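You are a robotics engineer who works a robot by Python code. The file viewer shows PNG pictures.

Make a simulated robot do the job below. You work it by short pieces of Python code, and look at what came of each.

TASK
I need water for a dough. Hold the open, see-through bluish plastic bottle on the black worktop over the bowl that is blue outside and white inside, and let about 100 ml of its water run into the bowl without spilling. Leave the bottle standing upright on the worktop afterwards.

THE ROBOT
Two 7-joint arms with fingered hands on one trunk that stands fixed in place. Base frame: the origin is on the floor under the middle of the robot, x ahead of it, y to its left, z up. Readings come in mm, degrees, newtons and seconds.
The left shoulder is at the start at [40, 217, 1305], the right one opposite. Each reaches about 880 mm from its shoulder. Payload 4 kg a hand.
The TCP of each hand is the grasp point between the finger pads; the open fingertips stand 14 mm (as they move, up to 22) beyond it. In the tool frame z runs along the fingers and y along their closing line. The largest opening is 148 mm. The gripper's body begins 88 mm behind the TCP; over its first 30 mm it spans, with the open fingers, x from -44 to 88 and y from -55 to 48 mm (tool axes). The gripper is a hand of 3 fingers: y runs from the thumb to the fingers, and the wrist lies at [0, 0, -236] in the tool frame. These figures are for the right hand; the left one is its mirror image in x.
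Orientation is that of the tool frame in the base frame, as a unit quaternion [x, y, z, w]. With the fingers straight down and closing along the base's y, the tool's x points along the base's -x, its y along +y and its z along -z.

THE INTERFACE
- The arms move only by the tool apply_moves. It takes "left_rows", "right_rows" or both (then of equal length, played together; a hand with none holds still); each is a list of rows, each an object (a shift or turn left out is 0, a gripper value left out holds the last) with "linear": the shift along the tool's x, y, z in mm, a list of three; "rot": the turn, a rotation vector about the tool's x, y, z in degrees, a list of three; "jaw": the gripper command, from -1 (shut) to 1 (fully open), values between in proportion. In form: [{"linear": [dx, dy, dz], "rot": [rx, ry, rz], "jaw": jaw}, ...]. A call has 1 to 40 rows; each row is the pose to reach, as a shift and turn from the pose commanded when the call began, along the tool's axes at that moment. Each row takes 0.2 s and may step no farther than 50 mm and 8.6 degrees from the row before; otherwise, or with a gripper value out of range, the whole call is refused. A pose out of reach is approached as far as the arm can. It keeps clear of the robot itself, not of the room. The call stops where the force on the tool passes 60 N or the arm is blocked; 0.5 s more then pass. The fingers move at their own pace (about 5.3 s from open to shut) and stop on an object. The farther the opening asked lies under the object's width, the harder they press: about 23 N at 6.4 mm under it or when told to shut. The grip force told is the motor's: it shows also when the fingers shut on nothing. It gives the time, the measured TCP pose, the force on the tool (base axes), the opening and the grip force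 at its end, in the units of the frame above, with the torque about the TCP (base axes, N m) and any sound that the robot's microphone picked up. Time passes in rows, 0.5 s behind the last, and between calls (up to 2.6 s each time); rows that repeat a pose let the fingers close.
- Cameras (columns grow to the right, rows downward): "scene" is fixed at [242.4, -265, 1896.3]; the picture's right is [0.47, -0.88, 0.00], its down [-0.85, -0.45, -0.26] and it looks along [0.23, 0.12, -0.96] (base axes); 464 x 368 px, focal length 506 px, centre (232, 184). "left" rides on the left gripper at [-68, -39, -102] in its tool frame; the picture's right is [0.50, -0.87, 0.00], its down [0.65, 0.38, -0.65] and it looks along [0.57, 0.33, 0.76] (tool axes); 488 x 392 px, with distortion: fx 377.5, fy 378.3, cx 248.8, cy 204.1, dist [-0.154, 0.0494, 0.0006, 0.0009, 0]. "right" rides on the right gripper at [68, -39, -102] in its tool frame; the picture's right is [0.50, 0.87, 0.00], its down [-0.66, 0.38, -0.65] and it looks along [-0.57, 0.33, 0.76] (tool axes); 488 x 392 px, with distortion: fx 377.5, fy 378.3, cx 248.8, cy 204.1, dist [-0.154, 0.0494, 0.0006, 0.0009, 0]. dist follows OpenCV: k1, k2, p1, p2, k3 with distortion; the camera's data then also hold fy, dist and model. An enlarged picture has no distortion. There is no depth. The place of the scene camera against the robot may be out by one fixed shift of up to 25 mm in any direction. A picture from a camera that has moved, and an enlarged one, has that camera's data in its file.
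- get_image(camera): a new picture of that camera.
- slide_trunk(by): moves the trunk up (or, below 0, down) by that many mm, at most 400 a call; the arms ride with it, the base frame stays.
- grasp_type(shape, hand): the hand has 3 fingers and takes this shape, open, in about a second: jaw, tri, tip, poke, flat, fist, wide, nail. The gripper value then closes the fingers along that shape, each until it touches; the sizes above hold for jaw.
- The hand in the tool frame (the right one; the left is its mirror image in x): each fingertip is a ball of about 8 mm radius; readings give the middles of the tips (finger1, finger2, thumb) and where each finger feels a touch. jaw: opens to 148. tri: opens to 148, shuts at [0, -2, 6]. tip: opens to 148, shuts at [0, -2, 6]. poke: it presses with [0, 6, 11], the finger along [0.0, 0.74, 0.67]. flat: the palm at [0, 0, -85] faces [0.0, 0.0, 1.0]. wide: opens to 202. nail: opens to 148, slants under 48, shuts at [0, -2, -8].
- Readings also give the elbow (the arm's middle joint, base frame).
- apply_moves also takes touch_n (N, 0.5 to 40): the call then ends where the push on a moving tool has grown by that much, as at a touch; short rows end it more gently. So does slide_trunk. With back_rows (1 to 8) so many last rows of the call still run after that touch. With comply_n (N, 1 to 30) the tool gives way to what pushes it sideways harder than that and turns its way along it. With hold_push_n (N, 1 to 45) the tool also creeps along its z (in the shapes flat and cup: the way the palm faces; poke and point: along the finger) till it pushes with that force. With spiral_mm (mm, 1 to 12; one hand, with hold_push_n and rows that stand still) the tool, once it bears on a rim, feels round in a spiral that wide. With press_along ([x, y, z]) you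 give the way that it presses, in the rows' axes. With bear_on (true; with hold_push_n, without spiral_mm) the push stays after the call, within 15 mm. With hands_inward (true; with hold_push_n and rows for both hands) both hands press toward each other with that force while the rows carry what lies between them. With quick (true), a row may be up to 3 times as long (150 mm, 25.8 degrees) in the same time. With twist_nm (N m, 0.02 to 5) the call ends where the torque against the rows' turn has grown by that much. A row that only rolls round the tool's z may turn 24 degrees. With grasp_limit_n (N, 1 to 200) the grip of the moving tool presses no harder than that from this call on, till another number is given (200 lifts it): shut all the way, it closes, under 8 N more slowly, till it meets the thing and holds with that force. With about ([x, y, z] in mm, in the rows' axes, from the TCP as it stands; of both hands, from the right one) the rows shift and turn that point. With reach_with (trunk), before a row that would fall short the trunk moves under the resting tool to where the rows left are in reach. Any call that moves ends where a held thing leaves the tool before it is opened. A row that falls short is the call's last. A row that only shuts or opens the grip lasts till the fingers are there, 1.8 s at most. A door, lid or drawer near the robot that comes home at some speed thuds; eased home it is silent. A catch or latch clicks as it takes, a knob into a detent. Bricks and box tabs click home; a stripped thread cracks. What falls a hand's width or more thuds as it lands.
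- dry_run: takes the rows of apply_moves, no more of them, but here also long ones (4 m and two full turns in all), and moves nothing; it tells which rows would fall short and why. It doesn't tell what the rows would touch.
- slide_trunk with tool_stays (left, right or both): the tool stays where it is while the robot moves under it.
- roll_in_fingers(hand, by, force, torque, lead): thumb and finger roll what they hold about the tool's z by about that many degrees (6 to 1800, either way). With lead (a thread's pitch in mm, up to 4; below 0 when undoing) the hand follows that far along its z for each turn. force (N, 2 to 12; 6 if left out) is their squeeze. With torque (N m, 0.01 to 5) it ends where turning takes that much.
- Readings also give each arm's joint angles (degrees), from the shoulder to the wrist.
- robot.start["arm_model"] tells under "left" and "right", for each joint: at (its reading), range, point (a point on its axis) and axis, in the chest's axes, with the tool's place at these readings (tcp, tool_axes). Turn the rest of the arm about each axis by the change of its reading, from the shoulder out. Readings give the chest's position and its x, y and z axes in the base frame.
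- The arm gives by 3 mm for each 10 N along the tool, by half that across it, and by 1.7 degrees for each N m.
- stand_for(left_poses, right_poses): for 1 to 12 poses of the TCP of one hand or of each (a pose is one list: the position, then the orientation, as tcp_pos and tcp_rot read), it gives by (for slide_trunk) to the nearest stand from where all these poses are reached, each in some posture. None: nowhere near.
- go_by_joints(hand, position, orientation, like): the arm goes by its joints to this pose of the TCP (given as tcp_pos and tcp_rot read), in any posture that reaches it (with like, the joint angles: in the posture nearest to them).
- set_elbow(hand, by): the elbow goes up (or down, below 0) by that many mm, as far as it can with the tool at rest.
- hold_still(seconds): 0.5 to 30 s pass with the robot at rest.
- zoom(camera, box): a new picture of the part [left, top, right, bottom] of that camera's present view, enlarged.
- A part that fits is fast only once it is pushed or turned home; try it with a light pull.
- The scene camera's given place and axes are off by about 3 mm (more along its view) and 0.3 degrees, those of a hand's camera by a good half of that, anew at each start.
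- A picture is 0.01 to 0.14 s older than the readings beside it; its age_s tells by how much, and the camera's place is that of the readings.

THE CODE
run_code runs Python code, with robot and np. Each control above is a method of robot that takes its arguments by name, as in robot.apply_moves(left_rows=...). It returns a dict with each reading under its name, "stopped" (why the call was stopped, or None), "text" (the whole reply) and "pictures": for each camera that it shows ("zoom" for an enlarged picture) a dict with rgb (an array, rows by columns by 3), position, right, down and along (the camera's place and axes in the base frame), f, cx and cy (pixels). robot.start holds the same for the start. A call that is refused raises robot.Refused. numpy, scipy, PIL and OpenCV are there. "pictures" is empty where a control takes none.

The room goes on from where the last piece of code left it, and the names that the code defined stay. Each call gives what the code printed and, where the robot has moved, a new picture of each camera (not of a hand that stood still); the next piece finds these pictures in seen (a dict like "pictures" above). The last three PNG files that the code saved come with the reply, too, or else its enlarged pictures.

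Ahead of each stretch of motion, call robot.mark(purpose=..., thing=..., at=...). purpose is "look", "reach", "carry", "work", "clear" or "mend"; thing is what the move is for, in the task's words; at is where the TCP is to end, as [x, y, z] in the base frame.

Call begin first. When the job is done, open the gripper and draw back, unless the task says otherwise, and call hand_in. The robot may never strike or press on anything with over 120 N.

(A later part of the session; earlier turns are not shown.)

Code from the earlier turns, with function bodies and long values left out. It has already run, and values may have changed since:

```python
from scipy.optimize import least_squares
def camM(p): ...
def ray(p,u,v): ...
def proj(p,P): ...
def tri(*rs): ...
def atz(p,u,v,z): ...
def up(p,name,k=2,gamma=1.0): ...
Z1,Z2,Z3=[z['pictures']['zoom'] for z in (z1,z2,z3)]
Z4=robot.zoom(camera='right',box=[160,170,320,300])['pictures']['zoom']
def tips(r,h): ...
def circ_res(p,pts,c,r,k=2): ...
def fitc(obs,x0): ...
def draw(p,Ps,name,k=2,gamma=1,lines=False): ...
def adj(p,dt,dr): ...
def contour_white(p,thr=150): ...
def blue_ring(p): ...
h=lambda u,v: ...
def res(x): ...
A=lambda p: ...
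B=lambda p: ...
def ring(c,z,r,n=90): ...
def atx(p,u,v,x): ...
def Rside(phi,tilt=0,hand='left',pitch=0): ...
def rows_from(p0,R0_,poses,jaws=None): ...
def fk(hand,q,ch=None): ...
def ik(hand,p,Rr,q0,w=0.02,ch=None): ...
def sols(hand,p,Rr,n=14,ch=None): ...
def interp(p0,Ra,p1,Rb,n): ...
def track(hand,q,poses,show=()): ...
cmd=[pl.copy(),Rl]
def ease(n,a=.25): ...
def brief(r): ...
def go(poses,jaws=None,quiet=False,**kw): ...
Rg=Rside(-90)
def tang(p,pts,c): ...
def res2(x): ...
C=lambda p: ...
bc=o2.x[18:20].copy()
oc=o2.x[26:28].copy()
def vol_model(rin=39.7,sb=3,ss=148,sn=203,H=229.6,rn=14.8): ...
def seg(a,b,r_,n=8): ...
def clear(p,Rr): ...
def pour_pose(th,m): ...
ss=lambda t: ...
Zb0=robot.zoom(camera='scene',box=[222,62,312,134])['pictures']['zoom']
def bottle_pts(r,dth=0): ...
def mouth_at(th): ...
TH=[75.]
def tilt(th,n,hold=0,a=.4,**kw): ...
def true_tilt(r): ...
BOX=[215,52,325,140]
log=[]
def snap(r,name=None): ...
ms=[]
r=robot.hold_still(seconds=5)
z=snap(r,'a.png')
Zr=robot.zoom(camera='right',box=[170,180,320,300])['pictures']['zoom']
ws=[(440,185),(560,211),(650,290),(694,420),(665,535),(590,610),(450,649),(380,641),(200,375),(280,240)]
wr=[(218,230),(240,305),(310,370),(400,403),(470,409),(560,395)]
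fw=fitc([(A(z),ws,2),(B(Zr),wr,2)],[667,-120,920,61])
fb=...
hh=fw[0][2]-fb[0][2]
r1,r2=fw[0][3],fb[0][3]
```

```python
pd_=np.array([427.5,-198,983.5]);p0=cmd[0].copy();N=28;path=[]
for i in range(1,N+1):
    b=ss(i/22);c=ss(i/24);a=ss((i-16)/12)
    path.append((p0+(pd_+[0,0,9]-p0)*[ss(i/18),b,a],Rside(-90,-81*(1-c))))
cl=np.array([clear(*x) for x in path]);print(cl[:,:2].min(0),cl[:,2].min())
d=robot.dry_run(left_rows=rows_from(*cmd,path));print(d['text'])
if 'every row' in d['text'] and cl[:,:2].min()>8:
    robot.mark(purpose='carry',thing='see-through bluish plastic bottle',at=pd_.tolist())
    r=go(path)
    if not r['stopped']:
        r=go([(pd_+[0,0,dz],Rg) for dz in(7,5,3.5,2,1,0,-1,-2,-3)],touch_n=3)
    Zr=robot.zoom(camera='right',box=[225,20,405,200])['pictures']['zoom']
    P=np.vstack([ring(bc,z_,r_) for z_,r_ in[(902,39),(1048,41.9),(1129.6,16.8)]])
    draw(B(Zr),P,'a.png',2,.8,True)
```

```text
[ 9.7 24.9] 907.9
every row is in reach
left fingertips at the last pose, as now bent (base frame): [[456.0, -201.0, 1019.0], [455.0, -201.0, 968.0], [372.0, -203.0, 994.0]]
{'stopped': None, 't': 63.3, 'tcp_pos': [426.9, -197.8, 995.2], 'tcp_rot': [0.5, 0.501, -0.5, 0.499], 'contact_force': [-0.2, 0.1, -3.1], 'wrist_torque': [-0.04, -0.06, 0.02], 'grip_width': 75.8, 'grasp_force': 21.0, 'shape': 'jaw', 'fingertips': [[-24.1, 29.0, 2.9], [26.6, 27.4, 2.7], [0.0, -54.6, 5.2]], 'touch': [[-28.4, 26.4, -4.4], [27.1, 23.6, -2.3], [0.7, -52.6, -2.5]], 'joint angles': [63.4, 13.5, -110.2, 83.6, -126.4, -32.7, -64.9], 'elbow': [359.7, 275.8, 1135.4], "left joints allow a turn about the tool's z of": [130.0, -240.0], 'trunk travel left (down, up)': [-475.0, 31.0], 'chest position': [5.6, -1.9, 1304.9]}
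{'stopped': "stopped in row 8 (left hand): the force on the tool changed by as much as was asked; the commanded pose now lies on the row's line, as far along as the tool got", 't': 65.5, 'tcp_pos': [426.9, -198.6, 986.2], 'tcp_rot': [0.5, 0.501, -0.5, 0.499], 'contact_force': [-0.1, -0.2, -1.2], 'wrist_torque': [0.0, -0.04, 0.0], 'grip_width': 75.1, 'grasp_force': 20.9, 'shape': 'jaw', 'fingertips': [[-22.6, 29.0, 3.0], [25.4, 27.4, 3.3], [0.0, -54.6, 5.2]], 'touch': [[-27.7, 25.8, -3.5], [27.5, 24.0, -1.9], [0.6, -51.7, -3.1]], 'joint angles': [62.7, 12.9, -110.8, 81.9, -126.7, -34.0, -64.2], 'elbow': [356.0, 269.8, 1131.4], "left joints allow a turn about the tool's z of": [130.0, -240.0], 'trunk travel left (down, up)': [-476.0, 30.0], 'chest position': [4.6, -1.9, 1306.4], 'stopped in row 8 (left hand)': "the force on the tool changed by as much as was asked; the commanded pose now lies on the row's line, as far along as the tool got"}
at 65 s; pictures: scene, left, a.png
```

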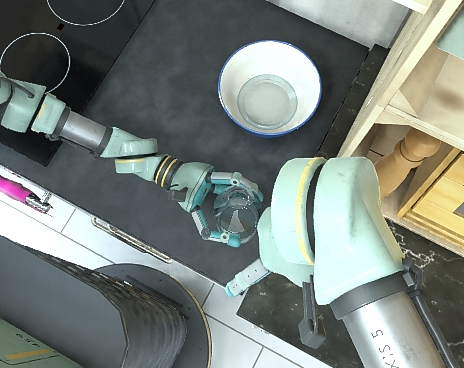

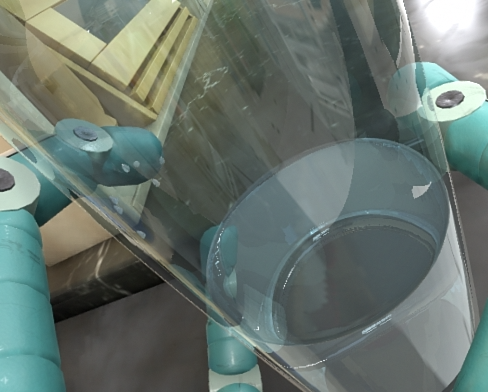

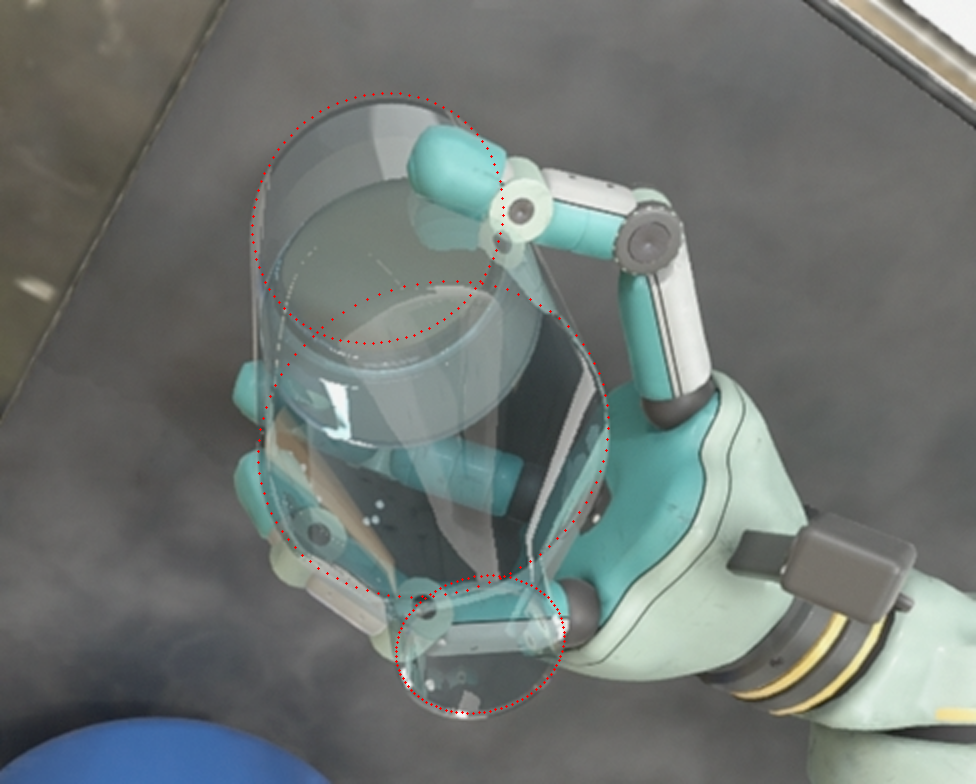

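```python
pend=np.array([431,-45,1040.])
robot.mark(purpose='clear',thing='see-through bluish plastic bottle',at=pend.tolist())
r=go([(cmd[0].copy(),cmd[1])],[0.95])
if r['left_grip_width']<135: r=go([(cmd[0].copy(),cmd[1])]*3,[0.95]*3)
ft=np.array(r['left_fingertips'])
if r['left_grip_width']>=135 and ft[:2,1].min()>37 and ft[2,1]<-75 and not r['stopped']:
    p0=cmd[0].copy();N=13
    path=[(p0+(pend-p0)*[ss(i/4),ss(i/N),ss((i-4)/(N-4))],Rg) for i in range(1,N+1)]
    r=go(path)
Zr=robot.zoom(camera='right',box=[225,20,385,200])['pictures']['zoom'];up(Zr,'a.png',2)
Zs=robot.zoom(camera='scene',box=[140,25,360,255])['pictures']['zoom'];up(Zs,'b.png',3,.75)
Zq=robot.zoom(camera='right',box=[150,110,380,300])['pictures']['zoom'];up(Zq,'c.png',2,.75)
```

```text
{'stopped': None, 't': 66.7, 'tcp_pos': [427.4, -198.6, 986.5], 'tcp_rot': [0.5, 0.502, -0.5, 0.498], 'contact_force': [-0.3, 0.2, 0.2], 'mean force': [-0.09, 0.29, -0.46], 'wrist_torque': [0.01, 0.02, 0.02], 'grip_width': 144.3, 'grasp_force': 0.1, 'shape': 'jaw', 'fingertips': [[-69.8, 39.7, 6.2], [70.0, 40.2, 6.0], [-0.2, -80.9, 5.5]], 'joint angles': [62.8, 12.8, -110.8, 81.8, -126.7, -34.0, -64.1], 'elbow': [356.0, 269.8, 1131.4], "left joints allow a turn about the tool's z of": [130.0, -240.0], 'trunk travel left (down, up)': [-476.0, 30.0], 'chest position': [4.4, -1.8, 1306.4]}
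{'stopped': None, 't': 69.7, 'tcp_pos': [430.9, -44.5, 1039.7], 'tcp_rot': [-0.499, -0.499, 0.502, -0.501], 'contact_force': [-0.1, -0.5, -0.1], 'wrist_torque': [-0.01, 0.01, -0.01], 'grip_width': 144.3, 'grasp_force': 0.1, 'shape': 'jaw', 'fingertips': [[-69.8, 39.7, 6.2], [70.0, 40.2, 6.0], [-1.0, -81.3, 5.7]], 'joint angles': [72.7, 34.9, -116.6, 98.5, -130.2, -42.0, -55.8], 'elbow': [337.7, 403.4, 1198.9], "left joints allow a turn about the tool's z of": [140.0, -240.0], 'trunk travel left (down, up)': [-476.0, 30.0], 'chest position': [5.5, -0.2, 1305.3]}
at 70 s; pictures: scene, left, a.png, b.png, c.png
```

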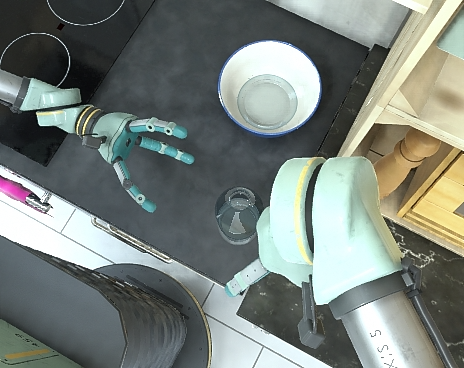

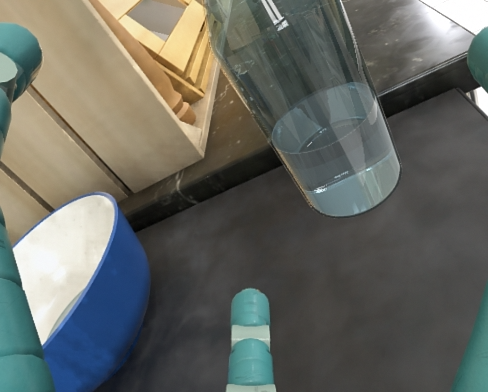

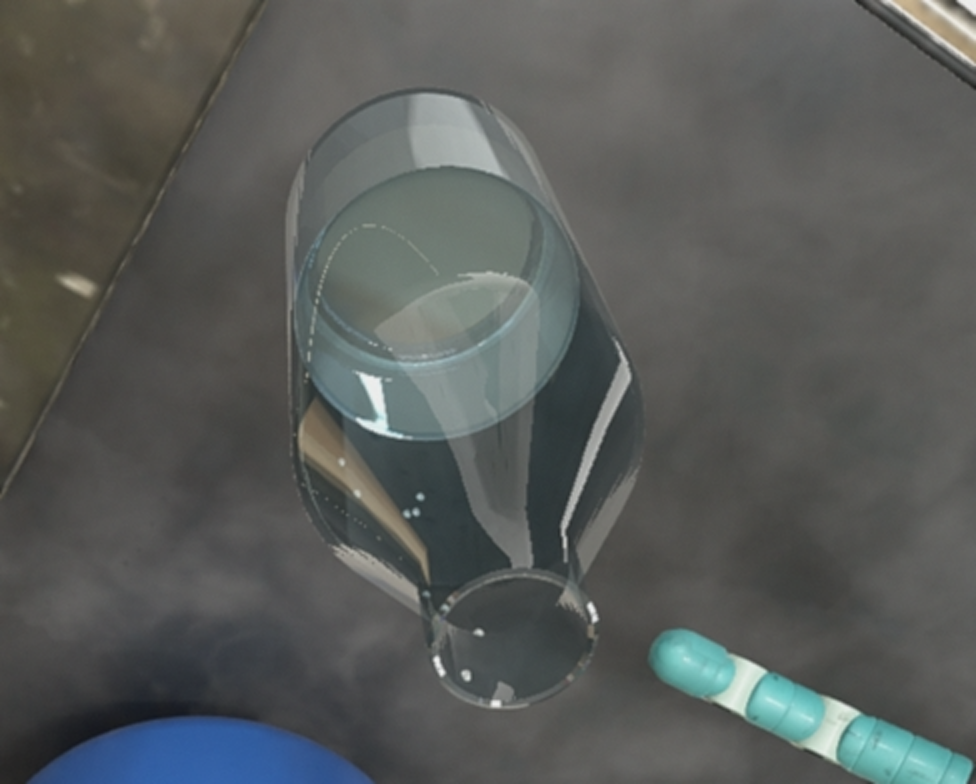

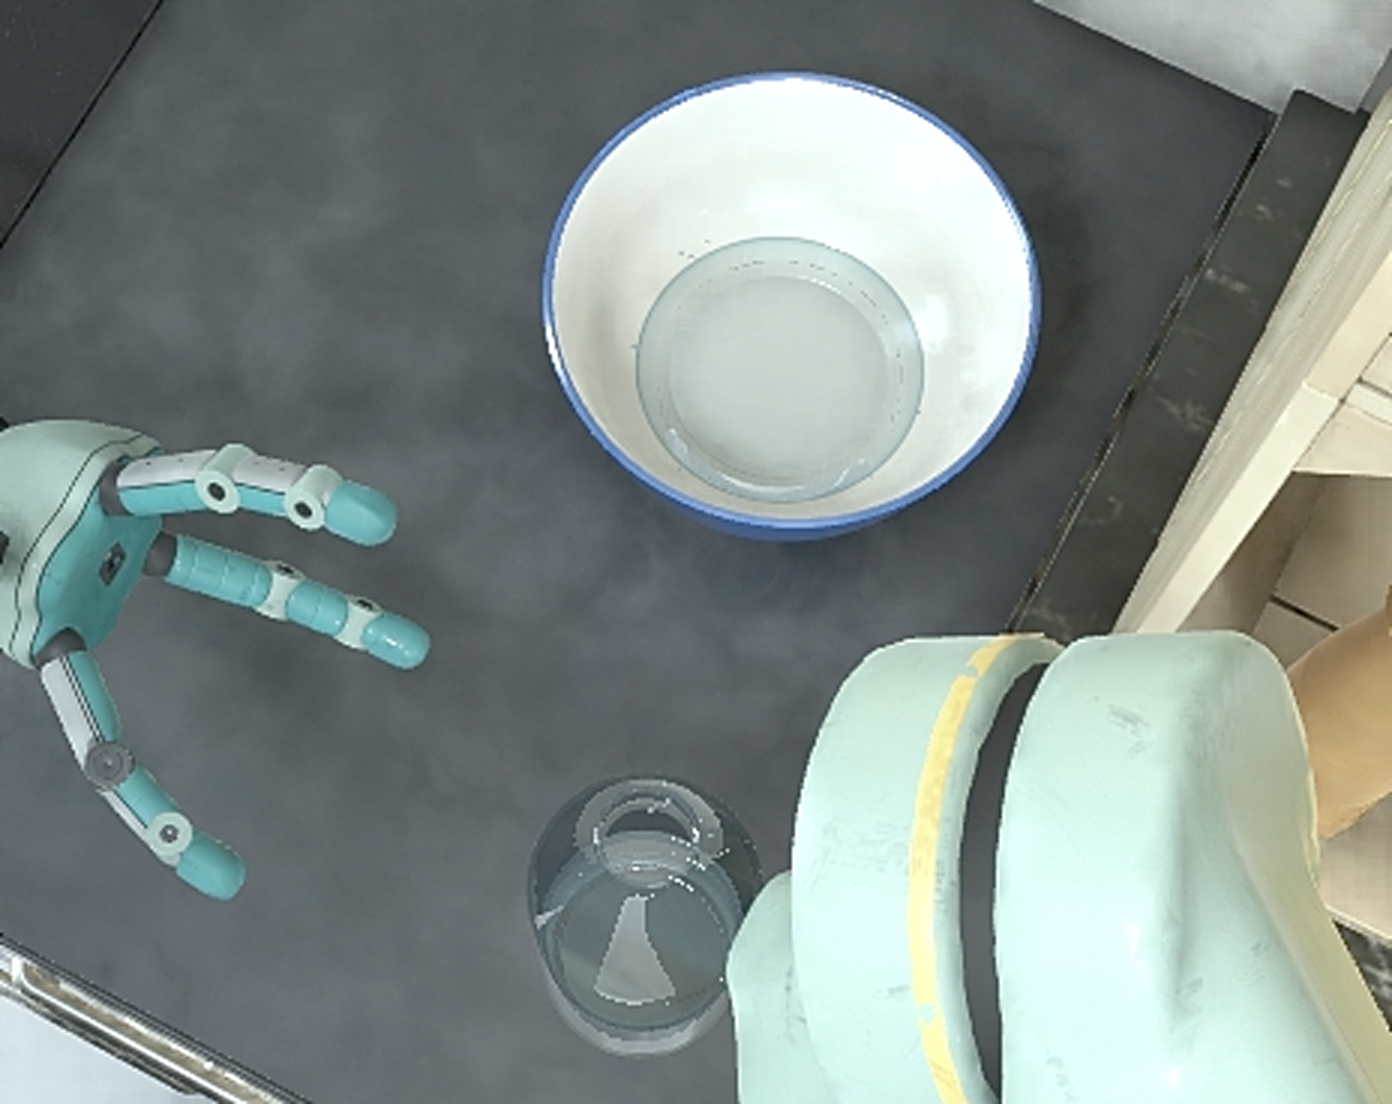

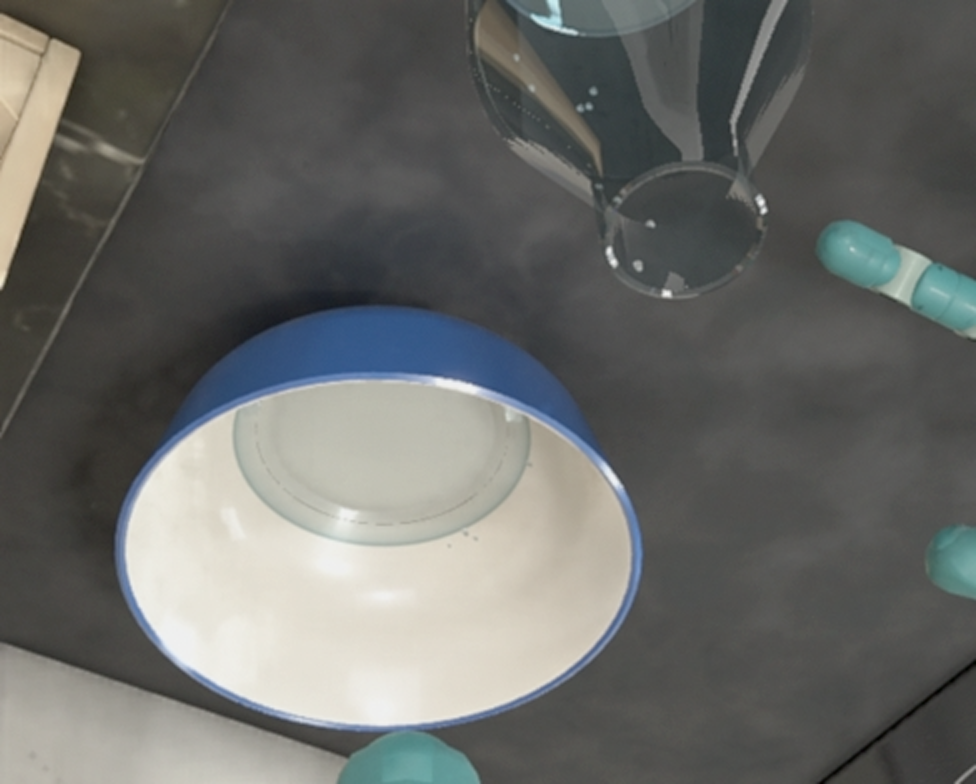

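```python
def level(p,mouth,water):
    c=least_squares(lambda x:circ_res(p,mouth,[x[0],x[1],1129.6],x[2]),[411,-184,17]).x
    w=least_squares(lambda x:circ_res(p,water,[c[0],c[1],x[0]],x[1]),[980,39]).x
    return c.round(1),w.round(1)
a=level(B(Z2),[(443,655),(611,630),(530,575),(515,714)],[(307,355),(603,320),(465,200),(440,482)])
b=level(B(Zr),[(431,650),(599,625),(518,569),(503,709)],[(296,316),(579,285),(447,167),(422,440)])
print(a,b,np.pi*39.6**2*(a[1][0]-b[1][0])/1000)
```

```text
(array([ 411.7, -184.1,   16.9]), array([993.2,  39.4])) (array([ 413.4, -186.3,   16.9]), array([972.1,  39.1])) 103.94957064228623
at 70 s; pictures: none, as the robot has not moved
```

Request:
hand_in()

```text
Handed in.
```

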